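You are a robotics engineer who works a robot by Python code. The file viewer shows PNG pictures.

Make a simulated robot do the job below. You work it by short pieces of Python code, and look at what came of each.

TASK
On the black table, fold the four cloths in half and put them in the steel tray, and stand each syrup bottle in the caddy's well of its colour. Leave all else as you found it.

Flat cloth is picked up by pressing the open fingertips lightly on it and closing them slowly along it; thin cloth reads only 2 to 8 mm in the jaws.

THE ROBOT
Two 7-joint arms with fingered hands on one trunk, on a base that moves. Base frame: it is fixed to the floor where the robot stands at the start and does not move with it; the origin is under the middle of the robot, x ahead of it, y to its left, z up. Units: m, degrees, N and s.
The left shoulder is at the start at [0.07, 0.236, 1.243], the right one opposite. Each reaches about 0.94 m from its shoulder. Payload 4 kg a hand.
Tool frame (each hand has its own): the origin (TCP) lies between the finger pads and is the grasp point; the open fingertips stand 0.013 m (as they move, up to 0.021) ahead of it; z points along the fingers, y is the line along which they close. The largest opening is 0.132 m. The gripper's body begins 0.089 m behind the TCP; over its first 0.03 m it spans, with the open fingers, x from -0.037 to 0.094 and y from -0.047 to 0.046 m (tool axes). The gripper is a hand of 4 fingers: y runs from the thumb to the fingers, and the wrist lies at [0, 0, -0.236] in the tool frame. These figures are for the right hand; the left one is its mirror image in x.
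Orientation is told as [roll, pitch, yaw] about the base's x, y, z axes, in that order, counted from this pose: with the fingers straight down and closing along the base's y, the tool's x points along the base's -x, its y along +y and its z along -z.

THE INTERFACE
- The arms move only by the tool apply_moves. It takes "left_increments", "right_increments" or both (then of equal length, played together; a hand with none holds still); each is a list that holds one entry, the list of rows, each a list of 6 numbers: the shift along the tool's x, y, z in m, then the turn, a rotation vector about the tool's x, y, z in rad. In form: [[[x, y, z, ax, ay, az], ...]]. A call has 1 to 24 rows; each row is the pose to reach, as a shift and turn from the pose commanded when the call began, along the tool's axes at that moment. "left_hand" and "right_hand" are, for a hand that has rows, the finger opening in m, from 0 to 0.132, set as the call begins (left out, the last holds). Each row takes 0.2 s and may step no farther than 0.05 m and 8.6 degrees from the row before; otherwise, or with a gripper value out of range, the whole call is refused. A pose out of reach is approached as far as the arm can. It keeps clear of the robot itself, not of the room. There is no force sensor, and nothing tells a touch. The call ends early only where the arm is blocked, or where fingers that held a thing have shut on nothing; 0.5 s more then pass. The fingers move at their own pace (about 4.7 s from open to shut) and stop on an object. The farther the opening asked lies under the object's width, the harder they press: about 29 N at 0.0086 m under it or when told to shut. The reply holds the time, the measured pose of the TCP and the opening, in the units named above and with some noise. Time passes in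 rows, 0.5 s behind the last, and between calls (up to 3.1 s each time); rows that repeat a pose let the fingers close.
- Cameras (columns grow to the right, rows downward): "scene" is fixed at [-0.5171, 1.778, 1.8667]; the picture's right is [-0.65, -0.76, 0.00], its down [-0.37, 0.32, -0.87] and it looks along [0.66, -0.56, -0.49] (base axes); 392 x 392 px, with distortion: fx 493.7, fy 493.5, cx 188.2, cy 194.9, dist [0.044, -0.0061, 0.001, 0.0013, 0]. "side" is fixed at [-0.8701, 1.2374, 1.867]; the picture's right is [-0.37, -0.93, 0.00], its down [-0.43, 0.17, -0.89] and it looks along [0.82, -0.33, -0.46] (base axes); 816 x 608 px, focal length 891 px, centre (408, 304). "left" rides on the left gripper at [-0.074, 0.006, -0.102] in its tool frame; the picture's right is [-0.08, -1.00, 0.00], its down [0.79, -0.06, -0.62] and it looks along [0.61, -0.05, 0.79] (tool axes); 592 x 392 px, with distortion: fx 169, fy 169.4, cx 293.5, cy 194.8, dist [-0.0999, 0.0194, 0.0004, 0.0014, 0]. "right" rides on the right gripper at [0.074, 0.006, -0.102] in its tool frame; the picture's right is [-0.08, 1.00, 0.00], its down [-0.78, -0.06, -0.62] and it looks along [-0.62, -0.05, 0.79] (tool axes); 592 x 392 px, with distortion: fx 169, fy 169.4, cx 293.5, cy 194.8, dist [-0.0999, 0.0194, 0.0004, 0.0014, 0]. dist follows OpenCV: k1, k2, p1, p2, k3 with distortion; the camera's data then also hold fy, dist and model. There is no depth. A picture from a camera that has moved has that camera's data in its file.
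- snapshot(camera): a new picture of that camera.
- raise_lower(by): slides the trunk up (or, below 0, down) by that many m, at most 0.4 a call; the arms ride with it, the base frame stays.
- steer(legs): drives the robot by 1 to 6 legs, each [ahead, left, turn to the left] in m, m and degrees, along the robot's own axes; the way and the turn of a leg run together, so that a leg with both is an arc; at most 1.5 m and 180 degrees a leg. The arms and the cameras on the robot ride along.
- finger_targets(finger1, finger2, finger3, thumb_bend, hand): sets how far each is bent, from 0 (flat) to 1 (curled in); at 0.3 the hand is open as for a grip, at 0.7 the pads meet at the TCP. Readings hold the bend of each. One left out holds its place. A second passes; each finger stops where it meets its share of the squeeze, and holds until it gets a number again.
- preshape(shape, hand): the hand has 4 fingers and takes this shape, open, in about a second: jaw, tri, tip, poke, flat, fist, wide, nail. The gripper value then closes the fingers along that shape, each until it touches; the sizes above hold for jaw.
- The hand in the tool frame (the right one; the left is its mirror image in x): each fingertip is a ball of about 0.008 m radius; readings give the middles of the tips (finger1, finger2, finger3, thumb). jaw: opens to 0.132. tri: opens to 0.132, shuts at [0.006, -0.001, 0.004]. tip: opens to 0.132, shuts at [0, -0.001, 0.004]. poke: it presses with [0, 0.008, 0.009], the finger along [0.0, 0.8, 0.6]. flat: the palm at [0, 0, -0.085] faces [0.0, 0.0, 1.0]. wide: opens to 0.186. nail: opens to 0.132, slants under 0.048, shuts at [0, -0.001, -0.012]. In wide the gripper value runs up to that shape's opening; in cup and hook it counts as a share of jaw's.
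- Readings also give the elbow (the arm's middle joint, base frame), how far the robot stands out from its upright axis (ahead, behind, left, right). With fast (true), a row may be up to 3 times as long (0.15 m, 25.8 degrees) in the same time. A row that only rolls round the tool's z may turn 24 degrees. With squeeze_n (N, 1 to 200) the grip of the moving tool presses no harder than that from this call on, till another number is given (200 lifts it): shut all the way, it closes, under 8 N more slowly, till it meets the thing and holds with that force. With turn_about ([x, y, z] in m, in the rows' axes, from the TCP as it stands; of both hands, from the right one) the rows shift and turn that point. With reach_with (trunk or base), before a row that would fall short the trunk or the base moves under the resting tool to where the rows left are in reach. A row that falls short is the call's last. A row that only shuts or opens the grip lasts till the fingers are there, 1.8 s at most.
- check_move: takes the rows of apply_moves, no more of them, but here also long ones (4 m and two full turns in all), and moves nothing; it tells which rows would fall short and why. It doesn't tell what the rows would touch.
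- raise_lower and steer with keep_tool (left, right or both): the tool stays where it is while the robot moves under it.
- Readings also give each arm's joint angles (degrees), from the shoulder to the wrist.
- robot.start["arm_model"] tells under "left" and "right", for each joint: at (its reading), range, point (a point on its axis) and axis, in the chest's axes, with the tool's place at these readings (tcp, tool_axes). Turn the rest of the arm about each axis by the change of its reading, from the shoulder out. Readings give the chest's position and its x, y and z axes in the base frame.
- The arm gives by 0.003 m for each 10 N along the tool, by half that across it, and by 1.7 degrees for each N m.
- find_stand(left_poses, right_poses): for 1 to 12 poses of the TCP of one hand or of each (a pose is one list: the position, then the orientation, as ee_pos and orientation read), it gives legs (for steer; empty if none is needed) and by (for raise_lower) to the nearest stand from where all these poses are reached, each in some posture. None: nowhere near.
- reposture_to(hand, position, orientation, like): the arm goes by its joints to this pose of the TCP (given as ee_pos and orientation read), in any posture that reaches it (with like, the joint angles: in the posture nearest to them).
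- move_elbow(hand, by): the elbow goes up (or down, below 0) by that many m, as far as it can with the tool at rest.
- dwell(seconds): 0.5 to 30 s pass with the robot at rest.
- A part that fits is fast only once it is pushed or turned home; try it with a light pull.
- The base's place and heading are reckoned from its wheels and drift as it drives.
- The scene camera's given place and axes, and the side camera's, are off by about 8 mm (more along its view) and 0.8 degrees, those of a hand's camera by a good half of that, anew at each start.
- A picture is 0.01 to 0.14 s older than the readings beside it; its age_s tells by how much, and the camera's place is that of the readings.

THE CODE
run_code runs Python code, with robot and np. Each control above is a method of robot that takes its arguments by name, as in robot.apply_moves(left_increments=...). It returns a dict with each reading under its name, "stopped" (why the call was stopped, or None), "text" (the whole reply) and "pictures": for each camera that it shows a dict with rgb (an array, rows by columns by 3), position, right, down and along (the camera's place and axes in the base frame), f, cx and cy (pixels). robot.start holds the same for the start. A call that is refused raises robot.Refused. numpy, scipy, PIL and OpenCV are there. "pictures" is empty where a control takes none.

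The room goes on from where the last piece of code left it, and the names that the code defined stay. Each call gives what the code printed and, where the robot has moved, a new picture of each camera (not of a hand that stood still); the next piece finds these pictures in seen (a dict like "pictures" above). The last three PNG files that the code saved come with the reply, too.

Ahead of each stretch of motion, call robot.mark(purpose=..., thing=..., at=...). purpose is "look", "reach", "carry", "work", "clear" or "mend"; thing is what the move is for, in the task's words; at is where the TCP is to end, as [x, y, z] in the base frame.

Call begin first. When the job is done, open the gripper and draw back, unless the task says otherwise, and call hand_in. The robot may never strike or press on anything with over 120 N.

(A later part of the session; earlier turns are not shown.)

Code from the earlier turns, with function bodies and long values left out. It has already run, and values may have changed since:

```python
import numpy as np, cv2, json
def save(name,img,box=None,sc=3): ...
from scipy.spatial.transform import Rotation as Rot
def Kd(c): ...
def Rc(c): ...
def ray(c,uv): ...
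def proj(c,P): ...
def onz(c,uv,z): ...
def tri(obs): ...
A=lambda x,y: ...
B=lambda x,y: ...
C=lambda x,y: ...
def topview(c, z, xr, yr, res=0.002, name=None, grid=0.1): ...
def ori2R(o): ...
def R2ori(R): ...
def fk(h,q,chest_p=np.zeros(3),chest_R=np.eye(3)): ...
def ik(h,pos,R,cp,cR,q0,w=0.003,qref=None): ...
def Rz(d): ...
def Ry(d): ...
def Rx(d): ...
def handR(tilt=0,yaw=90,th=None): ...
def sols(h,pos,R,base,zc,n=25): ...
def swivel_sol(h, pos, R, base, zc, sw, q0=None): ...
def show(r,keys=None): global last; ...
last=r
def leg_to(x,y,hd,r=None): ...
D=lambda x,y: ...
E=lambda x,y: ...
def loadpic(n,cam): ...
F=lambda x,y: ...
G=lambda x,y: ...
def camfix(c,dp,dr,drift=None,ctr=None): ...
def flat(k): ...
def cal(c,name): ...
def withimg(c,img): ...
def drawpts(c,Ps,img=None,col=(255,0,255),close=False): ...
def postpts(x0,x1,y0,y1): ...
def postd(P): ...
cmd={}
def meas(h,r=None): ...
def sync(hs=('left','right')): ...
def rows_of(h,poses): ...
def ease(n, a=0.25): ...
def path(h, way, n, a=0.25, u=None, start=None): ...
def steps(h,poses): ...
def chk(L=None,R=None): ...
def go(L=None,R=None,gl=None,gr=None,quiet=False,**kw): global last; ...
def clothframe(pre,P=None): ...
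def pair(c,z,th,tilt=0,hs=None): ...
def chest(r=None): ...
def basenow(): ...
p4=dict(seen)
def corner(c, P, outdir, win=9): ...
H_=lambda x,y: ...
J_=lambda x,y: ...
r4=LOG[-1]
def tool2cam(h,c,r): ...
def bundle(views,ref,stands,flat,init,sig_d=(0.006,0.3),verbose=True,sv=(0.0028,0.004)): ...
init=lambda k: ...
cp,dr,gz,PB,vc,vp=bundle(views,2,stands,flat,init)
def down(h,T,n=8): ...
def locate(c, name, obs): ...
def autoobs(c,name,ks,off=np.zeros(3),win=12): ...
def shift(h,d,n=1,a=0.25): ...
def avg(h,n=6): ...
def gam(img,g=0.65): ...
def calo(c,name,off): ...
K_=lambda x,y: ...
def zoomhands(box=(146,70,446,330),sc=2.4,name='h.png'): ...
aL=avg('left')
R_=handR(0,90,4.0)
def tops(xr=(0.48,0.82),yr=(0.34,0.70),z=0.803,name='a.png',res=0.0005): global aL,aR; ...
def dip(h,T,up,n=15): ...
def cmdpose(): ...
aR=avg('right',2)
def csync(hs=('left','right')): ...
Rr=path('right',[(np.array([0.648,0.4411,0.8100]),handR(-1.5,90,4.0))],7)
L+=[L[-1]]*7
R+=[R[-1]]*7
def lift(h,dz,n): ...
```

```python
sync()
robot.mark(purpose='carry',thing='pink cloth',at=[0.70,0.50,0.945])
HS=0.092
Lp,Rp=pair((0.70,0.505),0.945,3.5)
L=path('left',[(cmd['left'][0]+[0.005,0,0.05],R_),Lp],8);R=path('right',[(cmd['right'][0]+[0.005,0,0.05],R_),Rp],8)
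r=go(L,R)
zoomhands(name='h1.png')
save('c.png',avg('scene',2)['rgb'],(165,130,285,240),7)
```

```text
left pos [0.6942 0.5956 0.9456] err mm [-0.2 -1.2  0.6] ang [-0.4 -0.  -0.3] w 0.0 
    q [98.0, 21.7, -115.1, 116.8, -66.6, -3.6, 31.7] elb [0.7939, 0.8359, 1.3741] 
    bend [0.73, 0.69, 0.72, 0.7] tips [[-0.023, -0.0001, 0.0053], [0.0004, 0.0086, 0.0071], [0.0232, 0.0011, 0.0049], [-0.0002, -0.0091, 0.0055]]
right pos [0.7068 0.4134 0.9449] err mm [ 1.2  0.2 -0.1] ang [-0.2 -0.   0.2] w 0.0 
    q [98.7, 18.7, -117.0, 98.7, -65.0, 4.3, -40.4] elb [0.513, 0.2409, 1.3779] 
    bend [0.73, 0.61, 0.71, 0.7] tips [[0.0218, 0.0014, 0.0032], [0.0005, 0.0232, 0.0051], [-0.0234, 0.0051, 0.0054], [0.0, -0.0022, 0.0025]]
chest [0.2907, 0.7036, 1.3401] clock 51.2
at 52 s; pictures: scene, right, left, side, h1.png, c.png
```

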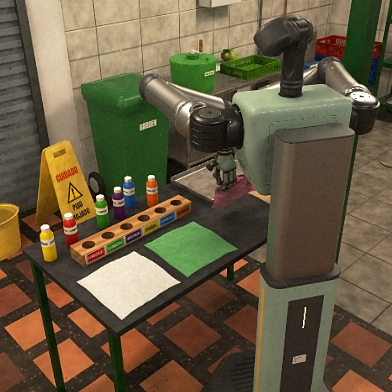

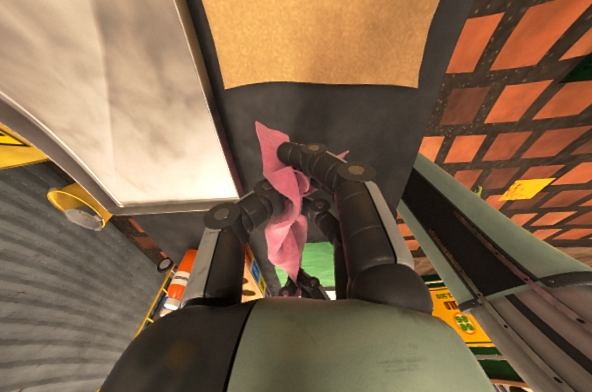

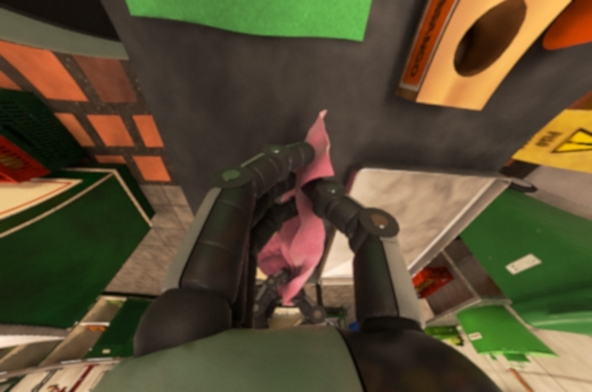

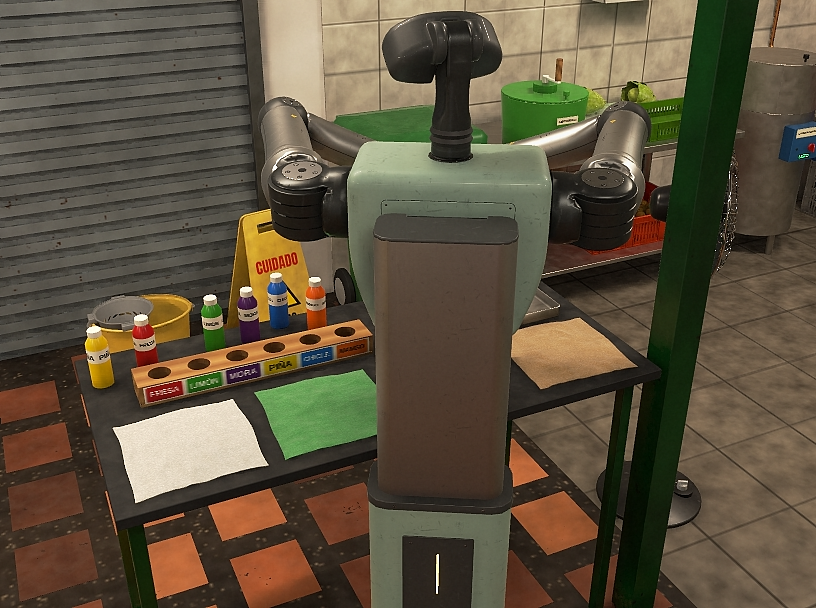

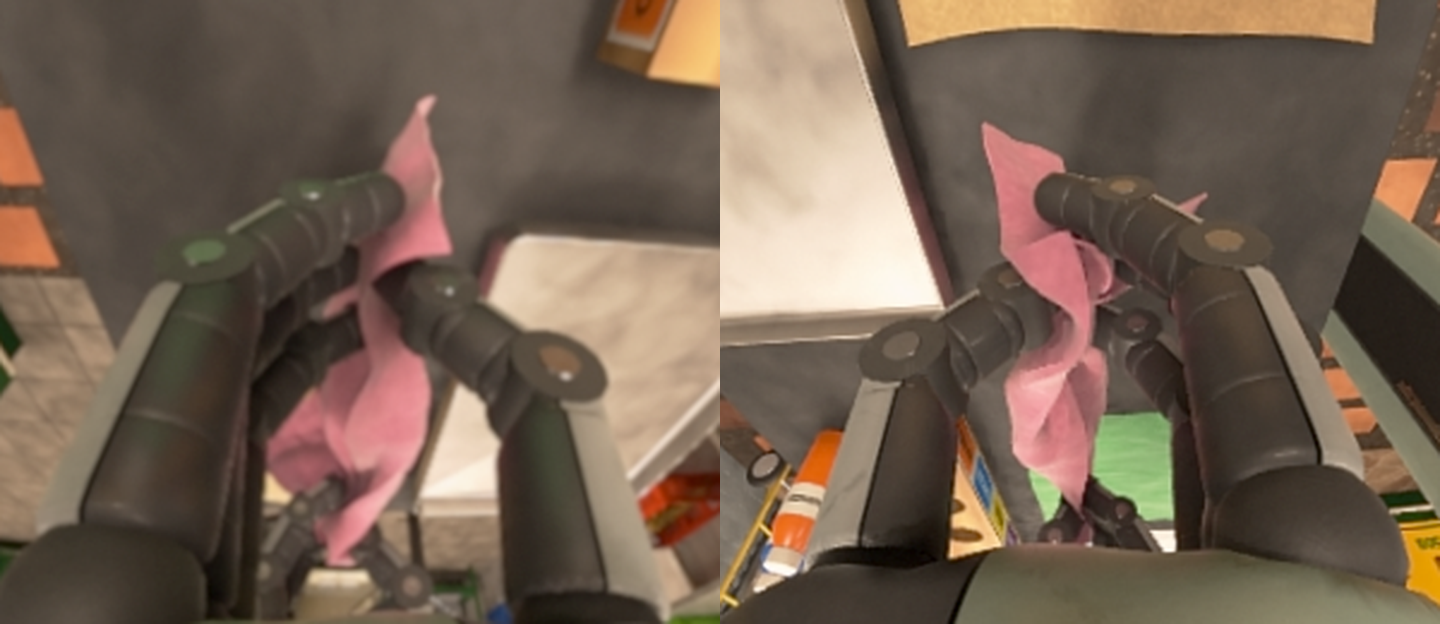

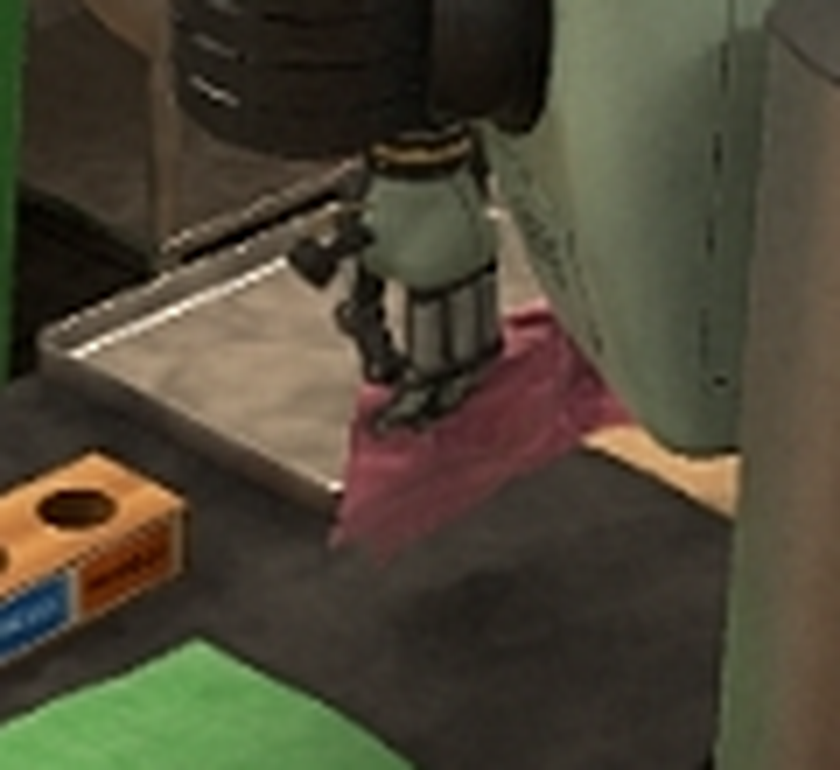

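```python
def ontoolx(h,c,uv,x,r=None):
    p,R=meas(h,r);o,v=ray(cal(c,h),uv);o=R.T@(o-p);v=R.T@v
    return o+v*(x-o[0])/v[0]
c_=seen['right']
M_=lambda x,y:(146+(x-720)/2.4-.5,70+y/2.4-.5)
print('closed: f1 distal',ontoolx('right',c_,M_(1122,186),0.033),'mid',ontoolx('right',c_,M_(1222,240),0.035),'thumb distal',ontoolx('right',c_,M_(1000,280),0.012),'mid',ontoolx('right',c_,M_(900,345),0.013))
print('0.05: f1 distal',ontoolx('right',p4['right'],H_(788,440),0.033,r4),'mid',ontoolx('right',p4['right'],H_(908,521),0.035,r4),'thumb distal',ontoolx('right',p4['right'],H_(381,568),0.012,r4),'mid',ontoolx('right',p4['right'],H_(254,673),0.013,r4))
TC=np.mean([PB[k] for k in('tray_fl','tray_fr','tray_nl','tray_nr')],0);TT=3.8;print(TC)
def tray(u,v): return (TC+Rz(TT)@np.array([u,v,0]))[:2]
def pairpath(way,n,a=0.25,u=None):
    W=[pair(*w) for w in way]
    if u is None:
        P=[(cmd['left'][0]+cmd['right'][0])/2]+[(w[0][0]+w[1][0])/2 for w in W];Rs=[cmd['left'][1]]+[w[0][1] for w in W]
        d=[max(np.linalg.norm(P[i+1]-P[i])/0.05,np.degrees(Rot.from_matrix(Rs[i+1]@Rs[i].T).magnitude())/8.6,1e-3) for i in range(len(W))];u=np.r_[0,np.cumsum(d)]/np.sum(d)
    return path('left',[w[0] for w in W],n,a,u),path('right',[w[1] for w in W],n,a,u)
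V0=0.025
L,R=pairpath([(tray(-0.08,V0+0.02),0.95,TT,15),(tray(0.075,V0),0.915,TT,30)],14)
chk(L,R)
```

```text
closed: f1 distal [ 0.033   0.0176 -0.0141] mid [ 0.035   0.032  -0.0449] thumb distal [ 0.012  -0.0148 -0.0194] mid [ 0.013  -0.0338 -0.0431]
0.05: f1 distal [ 0.033   0.0446 -0.0169] mid [ 0.035   0.0498 -0.0497] thumb distal [ 0.012  -0.0386 -0.0194] mid [ 0.013  -0.052  -0.0495]
[0.9512 0.3598 0.8262]
left 14 (np.float64(0.0337), np.float64(2.98))
right 14 (np.float64(0.0338), np.float64(2.98))
right hand would fall short: row 13, 14 (row 13: joint 3 at its end (1 is at the shoulder); short by 0.017 m and 1.0 degrees; the last pose is in reach with the trunk moved by -0.05 m; with reach_with the robot looks for a place from which the rows are in reach)
left fingertips at the last pose, as now bent (base frame): [[1.018, 0.502, 0.912], [1.013, 0.479, 0.906], [1.019, 0.456, 0.911], [1.027, 0.48, 0.916]]
right fingertips at the last pose, as now bent (base frame): [[1.034, 0.277, 0.911], [1.014, 0.298, 0.899], [1.028, 0.322, 0.908], [1.034, 0.3, 0.914]]
at 52 s; pictures: scene, side
```

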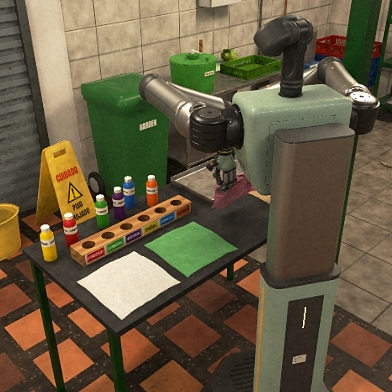

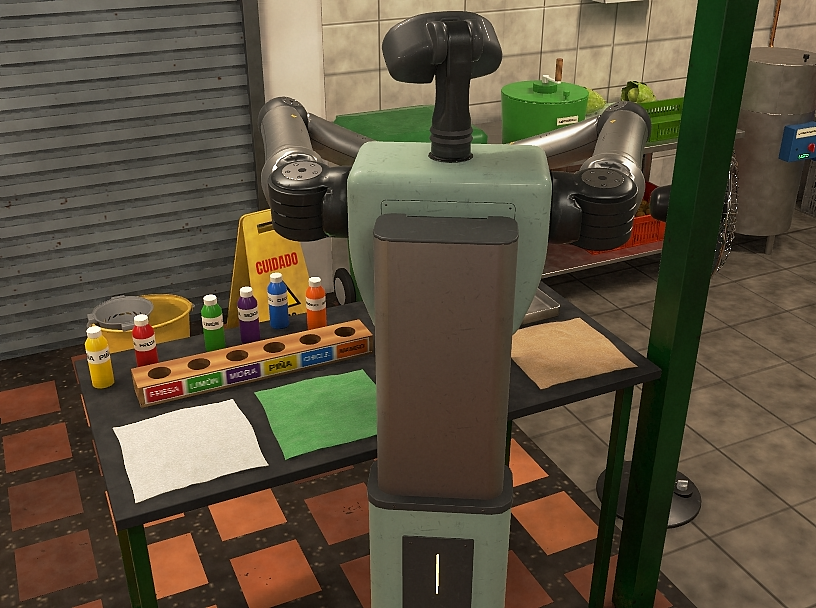

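```python
way=[(tray(-0.08,V0+0.02),0.95,TT,25),(tray(0.07,V0),0.915,TT,42)]
L,R=pairpath(way,14)
chk(L,R)
L2,R2=pairpath(way+[(tray(0.04,V0),0.878,TT,44),(tray(-0.01,V0),0.845,TT,46),(tray(-0.045,V0),0.834,TT,47)],24)
chk(L2,R2)
b,zc=basenow()
for (c_,z,t_,ti) in [(tray(-0.045,V0),0.834,TT,47),(tray(-0.1,V0),0.88,TT,47)]:
    for sw in (0,30,45):
        q,P,e=swivel_sol('right',pair(c_,z,t_,ti)[1][0],handR(ti),b,zc,sw);print(sw,q.round(),round(e,3),P[3],round(postd(P),3))
```

```text
left 14 (np.float64(0.0333), np.float64(3.95))
right 14 (np.float64(0.0334), np.float64(3.95))
every row is in reach
left fingertips at the last pose, as now bent (base frame): [[1.014, 0.502, 0.912], [1.01, 0.479, 0.905], [1.015, 0.456, 0.911], [1.022, 0.479, 0.919]]
right fingertips at the last pose, as now bent (base frame): [[1.03, 0.276, 0.912], [1.013, 0.298, 0.896], [1.025, 0.322, 0.908], [1.029, 0.299, 0.915]]
left 24 (np.float64(0.0334), np.float64(3.24))
right 24 (np.float64(0.0334), np.float64(3.24))
every row is in reach
left fingertips at the last pose, as now bent (base frame): [[0.9, 0.495, 0.831], [0.897, 0.472, 0.824], [0.901, 0.449, 0.83], [0.907, 0.472, 0.838]]
right fingertips at the last pose, as now bent (base frame): [[0.916, 0.268, 0.831], [0.9, 0.29, 0.814], [0.911, 0.314, 0.827], [0.915, 0.291, 0.834]]
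0 [  58.   29.  -90.   65.  -15.  -15. -101.] 0.0 [0.4333 0.2173 1.1725] 0.189
30 [  75.   24. -124.   66.   -3.  -12.  -76.] 0.0 [0.4782 0.2198 1.2369] 0.186
45 [  81.   19. -139.   66.    4.  -12.  -63.] 0.0 [0.5028 0.235  1.2638] 0.196
0 [  58.   41.  -87.   85.  -18.  -22. -100.] 0.0 [0.3771 0.172  1.1928] 0.167
30 [  82.   35. -126.   86.   -4.  -19.  -77.] 0.0 [0.4346 0.1722 1.2799] 0.156
45 [  90.   28. -142.   86.    4.  -19.  -66.] 0.0 [0.4676 0.1906 1.3164] 0.161
at 52 s; pictures: scene, side
```

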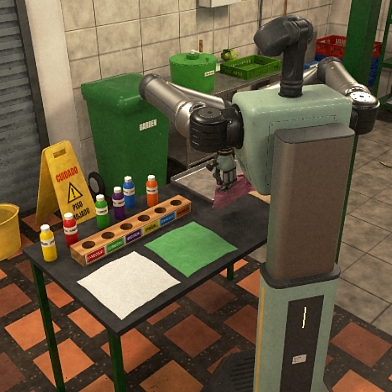

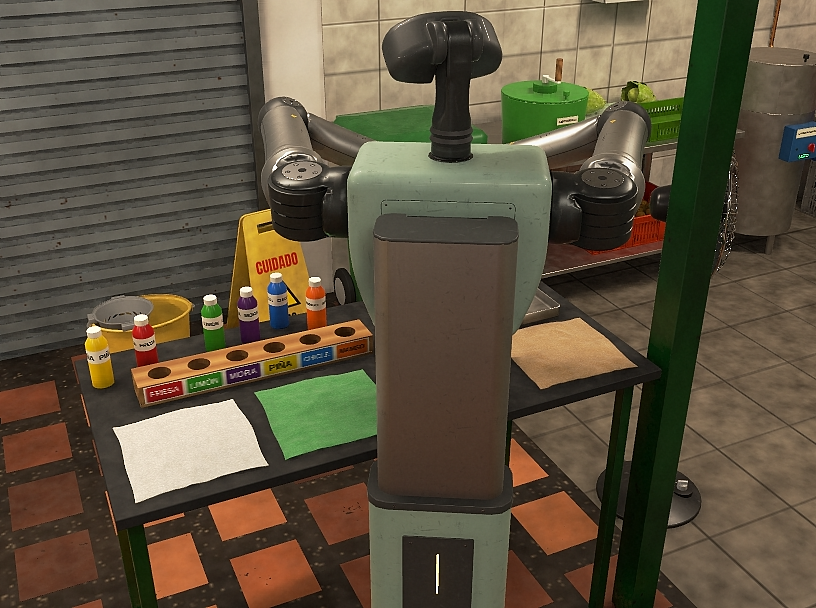

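```python
robot.mark(purpose='carry',thing='pink cloth',at=[1.02,0.39,0.915])
r=go(L,R)
zoomhands(name='h1.png',box=(96,30,496,330),sc=1.8)
save('c.png',avg('scene',2)['rgb'],(150,120,270,230),7)
```

```text
left pos [1.013  0.4791 0.9162] err mm [-0.3 -2.1  1.2] ang [ 0.  -0.1 -0.3] w 0.0 
    q [86.3, -1.8, -125.0, 54.0, -59.2, -25.8, 1.0] elb [0.7451, 0.706, 1.3009] 
    bend [0.73, 0.69, 0.72, 0.7] tips [[-0.023, -0.0001, 0.0053], [0.0004, 0.0086, 0.0071], [0.0232, 0.0011, 0.0049], [-0.0002, -0.0091, 0.0055]]
right pos [1.0279 0.2993 0.9143] err mm [ 2.5  1.7 -0.7] ang [-0.4  0.1 -0. ] w 0.0 
    q [79.2, 4.7, -118.7, 34.8, -21.2, 7.3, -73.5] elb [0.552, 0.3149, 1.2609] 
    bend [0.73, 0.62, 0.72, 0.7] tips [[0.0228, 0.0005, 0.004], [0.0006, 0.0219, 0.0043], [-0.0232, 0.0042, 0.004], [-0.0005, 0.0005, 0.0017]]
chest [0.2916, 0.7029, 1.3411] clock 55.5
at 56 s; pictures: scene, right, left, side, h1.png, c.png
```

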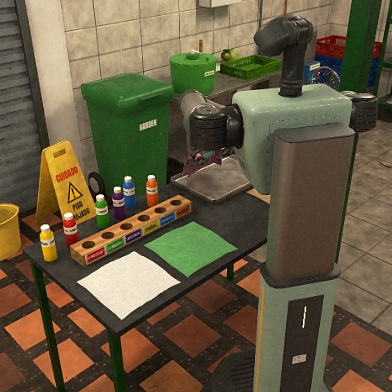

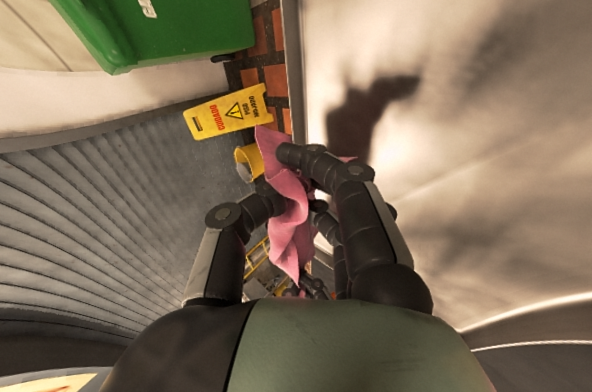

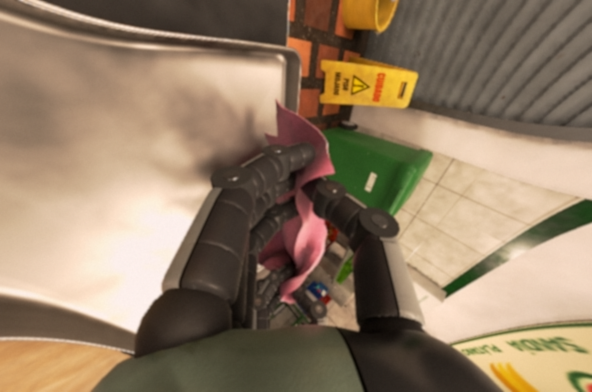

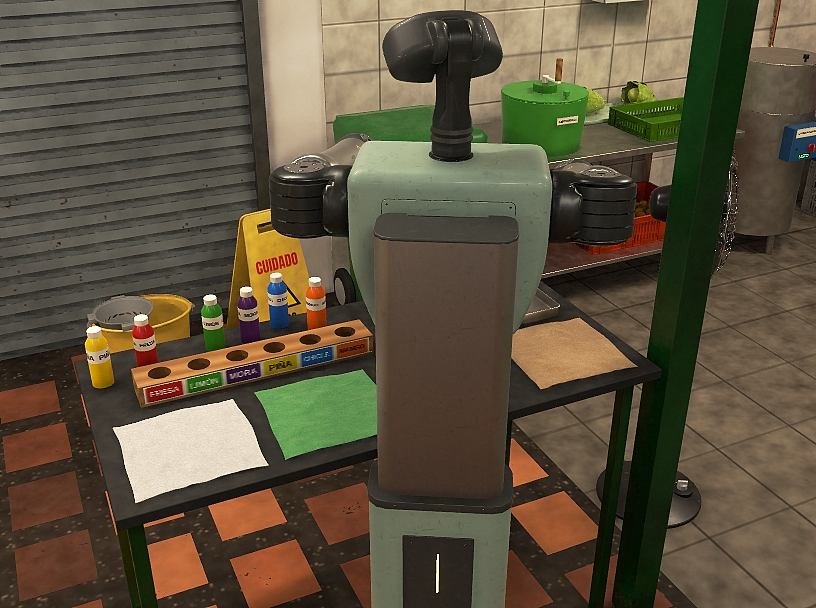

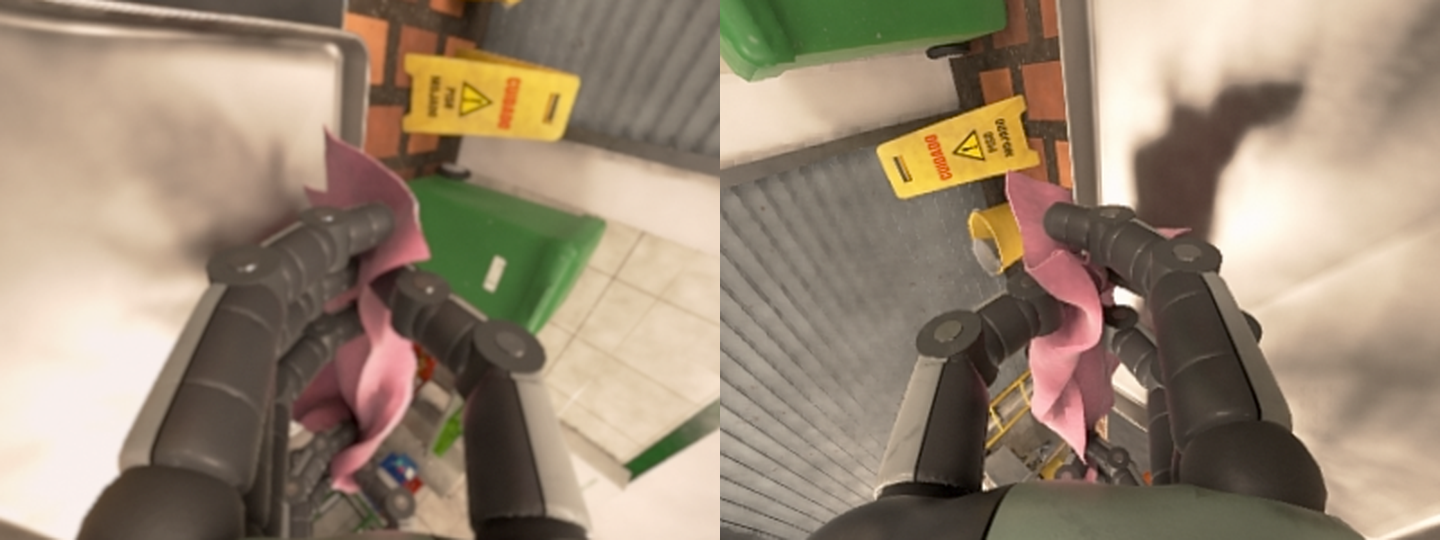

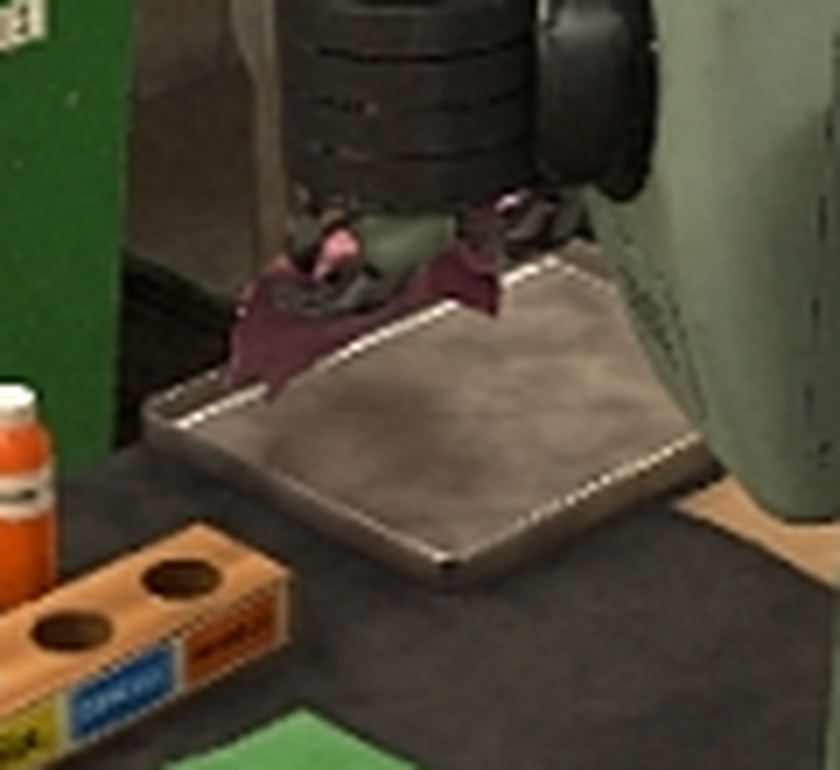

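```python
robot.mark(purpose='carry',thing='pink cloth',at=[0.90,0.382,0.834])
L,R=pairpath([(tray(0.052,V0),0.868,TT,43),(tray(0.01,V0),0.842,TT,46),(tray(-0.052,V0),0.834,TT,47)],14,a=0.15)
r=go(L,R)
zoomhands(name='h1.png',box=(96,30,496,330),sc=1.8)
save('c.png',avg('scene',2)['rgb'],(160,135,270,225),8)
```

```text
left pos [0.8901 0.4707 0.8349] err mm [-1.4 -2.4  0.9] ang [-0.1 -0.  -0.2] w 0.0 
    q [73.4, -7.4, -121.5, 59.3, -67.7, -46.4, 15.4] elb [0.71, 0.684, 1.2291] 
    bend [0.73, 0.69, 0.72, 0.7] tips [[-0.0227, -0.0006, 0.005], [0.0004, 0.0086, 0.0071], [0.0232, 0.0011, 0.0049], [-0.0002, -0.0091, 0.0055]]
right pos [0.9058 0.29   0.8349] err mm [2.1 0.5 0.9] ang [-0.3 -0.   0. ] w 0.0 
    q [74.5, 25.6, -122.7, 68.2, -2.7, -12.8, -78.1] elb [0.4702, 0.216, 1.2392] 
    bend [0.73, 0.62, 0.72, 0.7] tips [[0.0228, 0.0005, 0.004], [0.0006, 0.0219, 0.0043], [-0.0232, 0.0042, 0.004], [-0.0005, 0.0005, 0.0017]]
chest [0.2905, 0.7026, 1.3423] clock 59.6
at 60 s; pictures: scene, right, left, side, h1.png, c.png
```

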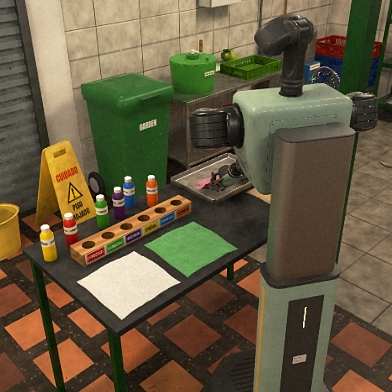

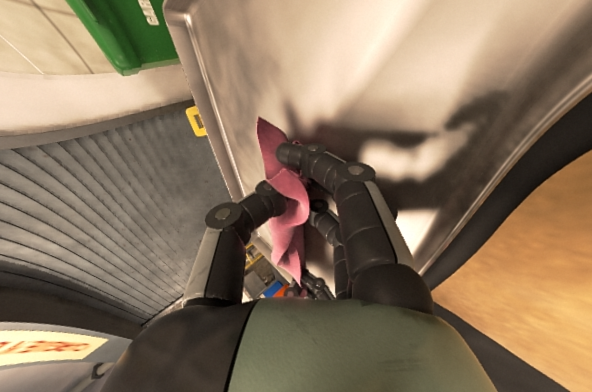

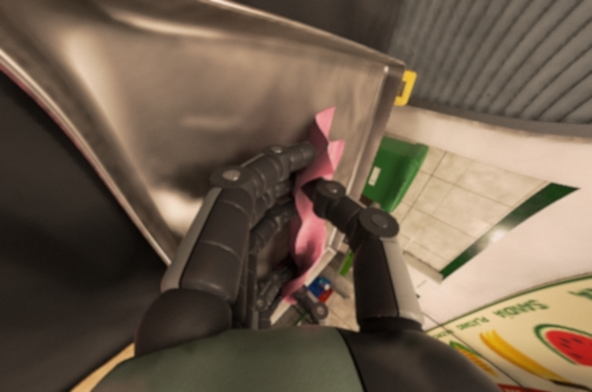

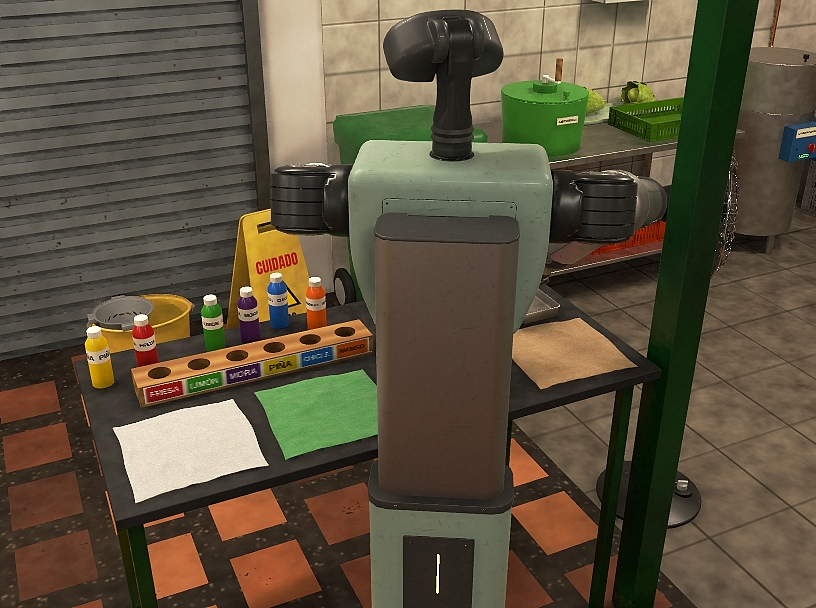

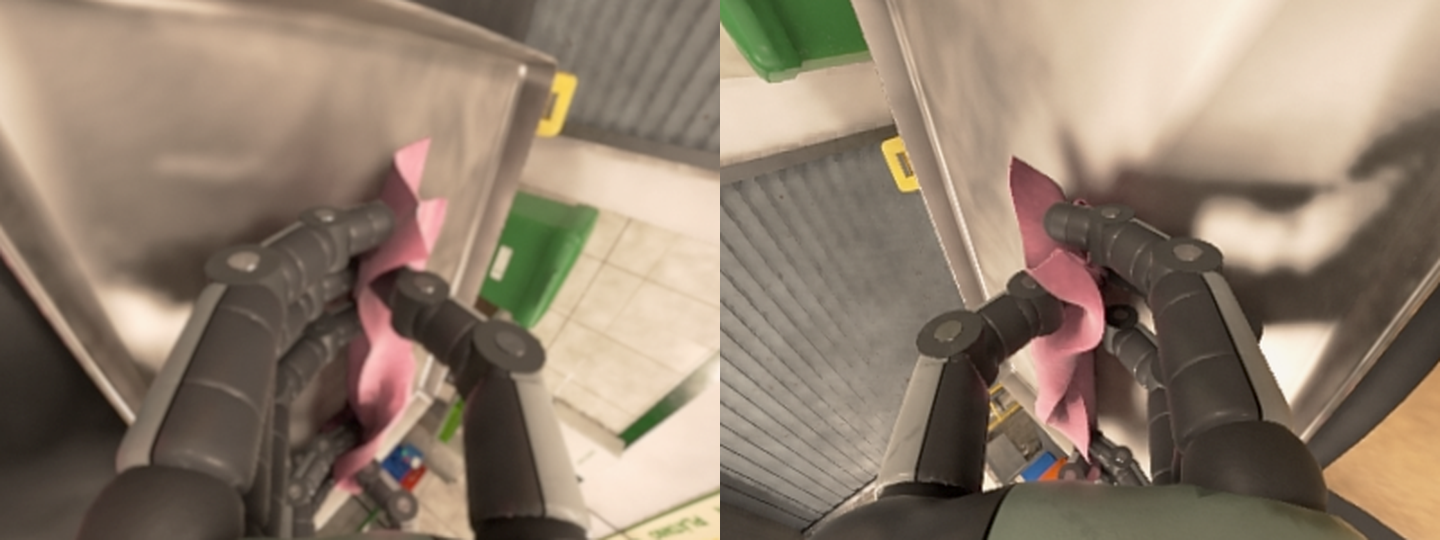

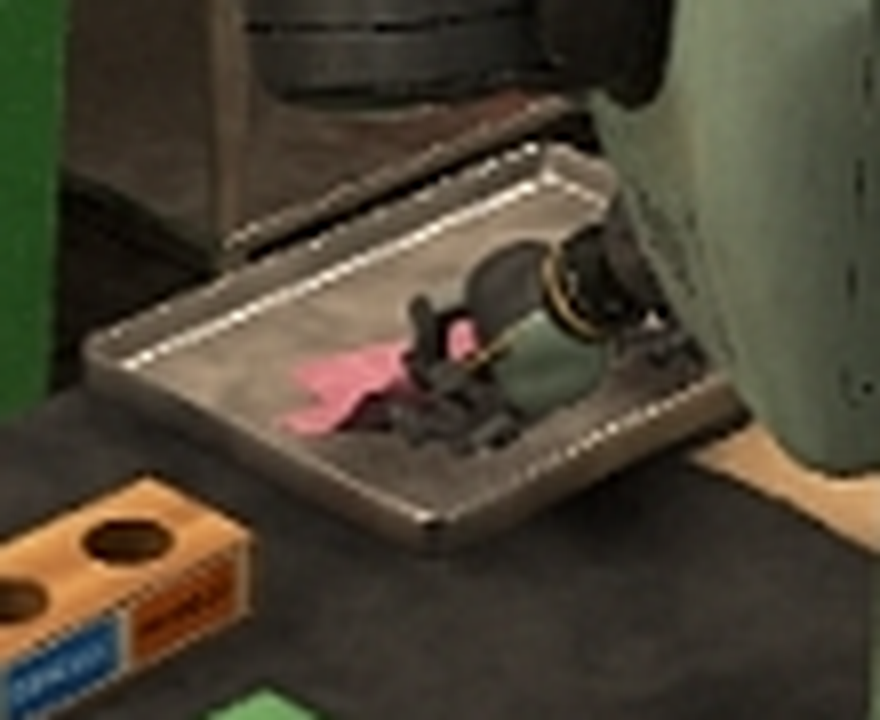

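```python
robot.mark(purpose='clear',thing='pink cloth',at=[0.84,0.38,0.90])
L,R=pairpath([(tray(-0.054,V0),0.837,TT,47)],5)
r=go(L,R,0.032,0.032,quiet=True)
zoomhands(name='h0.png',box=(146,70,446,330))
L,R=pairpath([(tray(-0.085,V0),0.862,TT,45),(tray(-0.115,V0),0.905,TT,38)],9)
r=go(L,R)
zoomhands(name='h1.png',box=(96,30,496,330),sc=1.8)
save('c.png',avg('scene',2)['rgb'],(160,135,270,225),8)
```

```text
left pos [0.8273 0.4675 0.9062] err mm [-1.4 -1.5  1.2] ang [-0.2 -0.3 -0.5] w 0.0321 
    q [86.9, -7.1, -120.5, 79.2, -78.7, -31.8, 31.9] elb [0.7271, 0.6781, 1.3069] 
    bend [0.6, 0.6, 0.61, 0.6] tips [[-0.0227, 0.0239, 0.0057], [0.0001, 0.0237, 0.0048], [0.0234, 0.0239, 0.0042], [-0.0004, -0.0258, 0.0038]]
right pos [0.8416 0.2858 0.9049] err mm [ 0.7  0.4 -0.1] ang [-0.1 -0.1  0. ] w 0.0315 
    q [87.4, 36.1, -121.7, 89.6, -20.8, -16.3, -72.0] elb [0.4329, 0.1698, 1.312] 
    bend [0.61, 0.6, 0.6, 0.6] tips [[0.0235, 0.023, 0.0053], [0.0002, 0.0236, 0.0053], [-0.0231, 0.0247, 0.0049], [0.0001, -0.026, 0.0039]]
chest [0.29, 0.7022, 1.342] clock 63.7
at 64 s; pictures: scene, right, left, side, h0.png, h1.png, c.png
```

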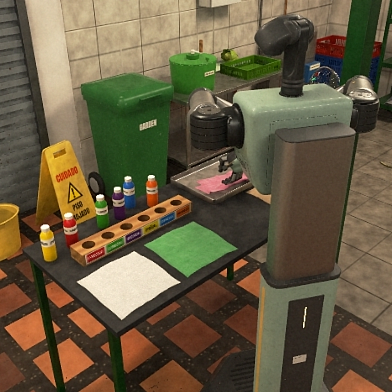

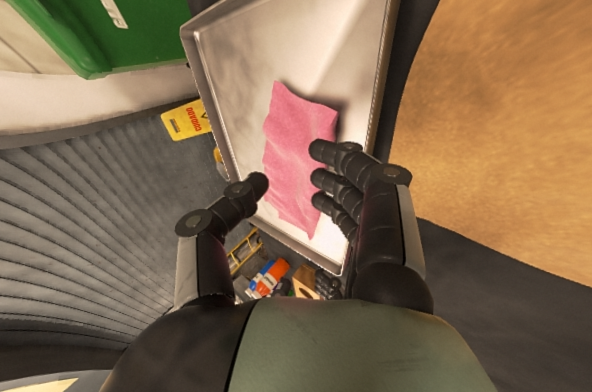

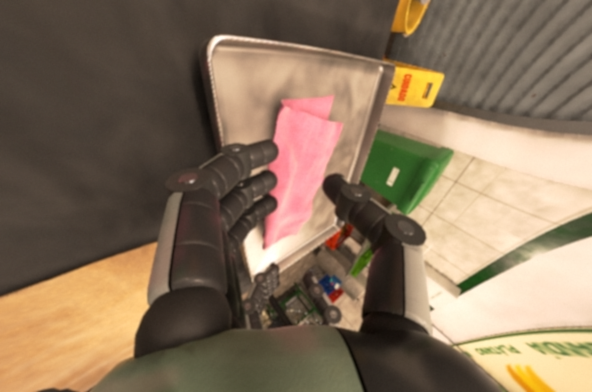

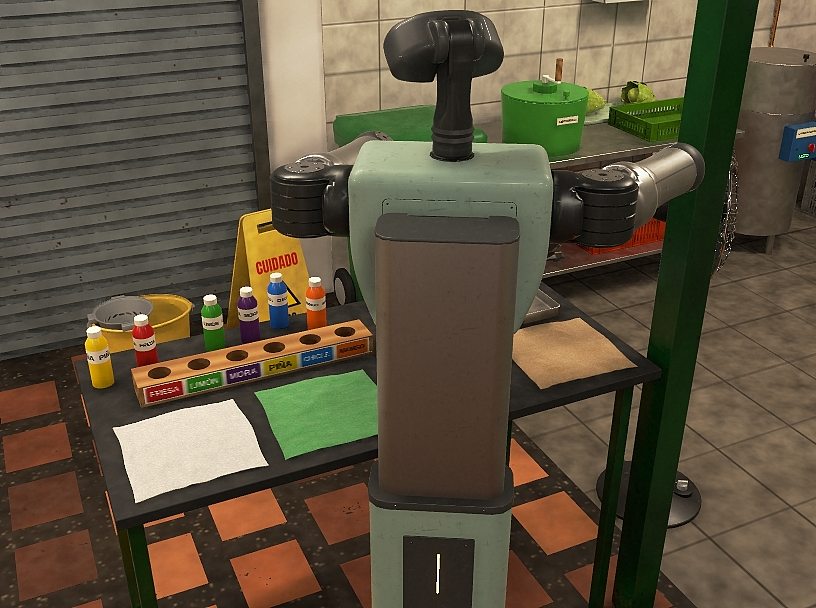

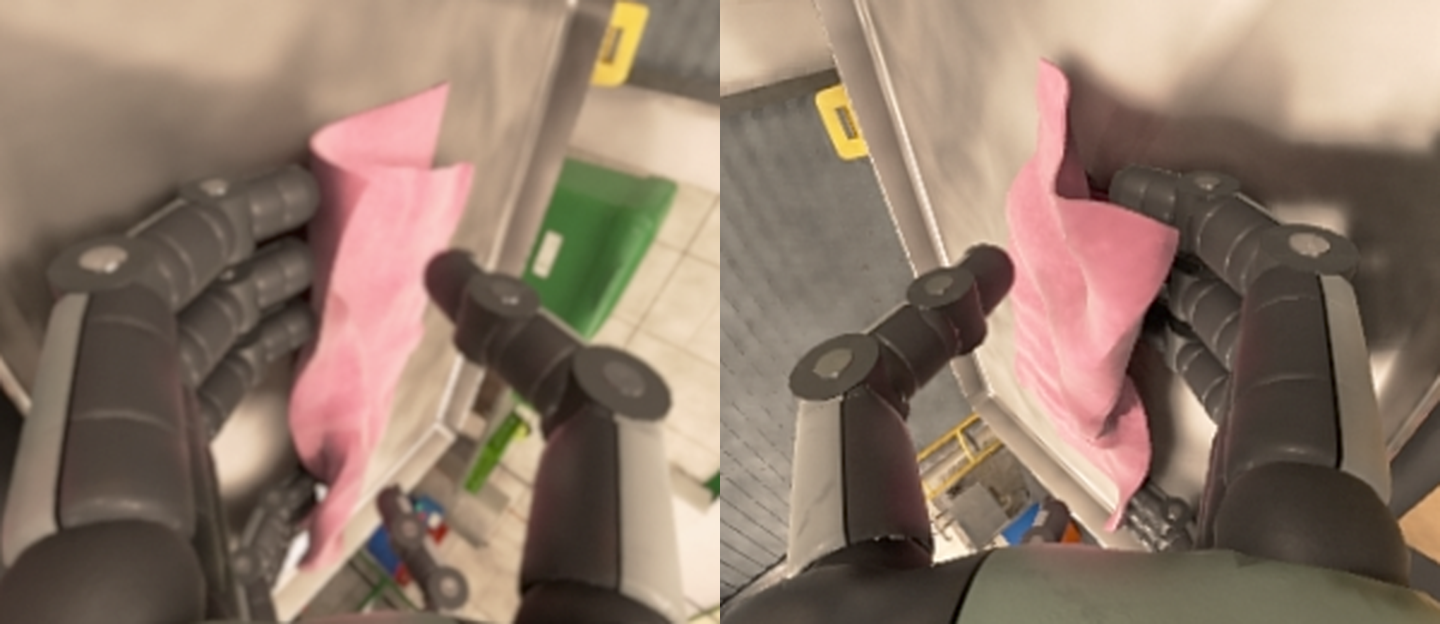

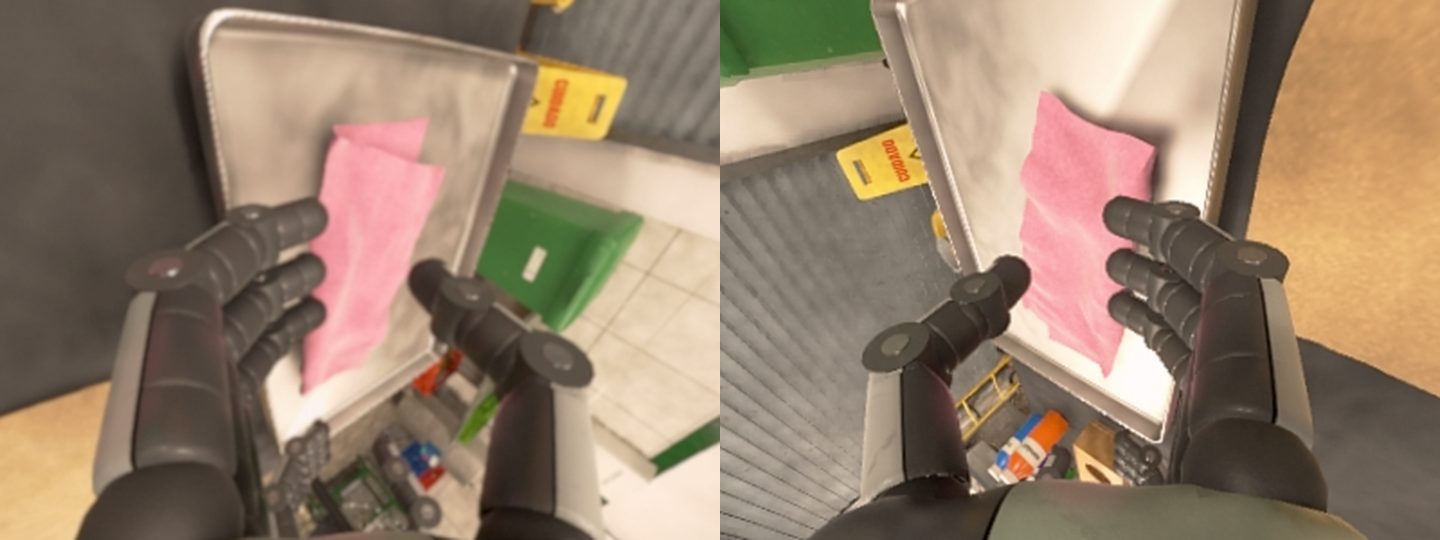

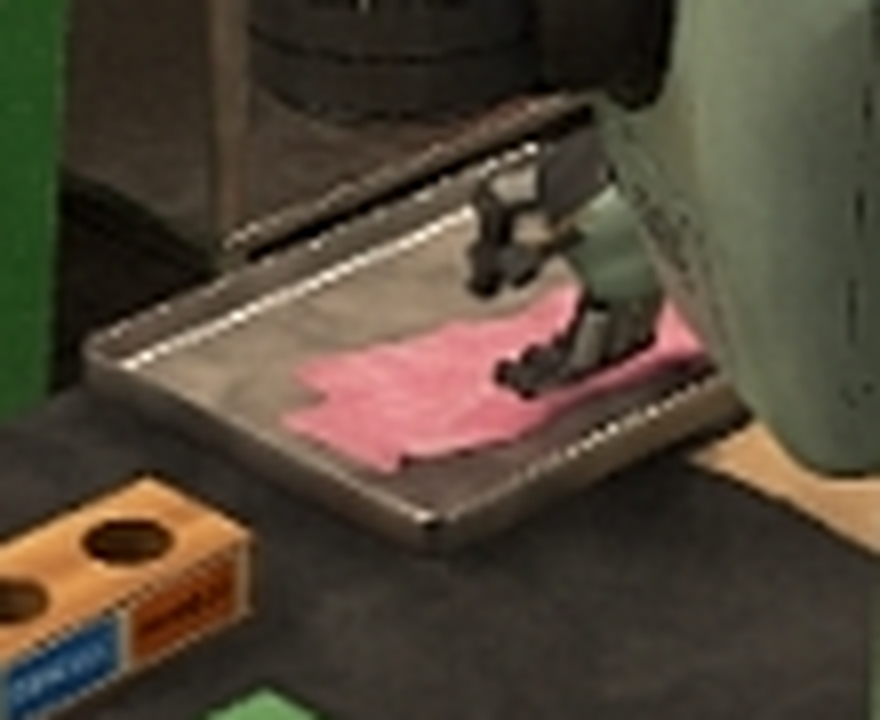

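```python
tops(xr=(0.78,1.12),yr=(0.20,0.58),z=0.808)
pk=(aL,aR)
save('b.png',aR['rgb'],(230,60,380,260),6)
save('c.png',aL['rgb'],(230,70,380,270),6)
```

```text
at 64 s; pictures: a.png, b.png, c.png
```

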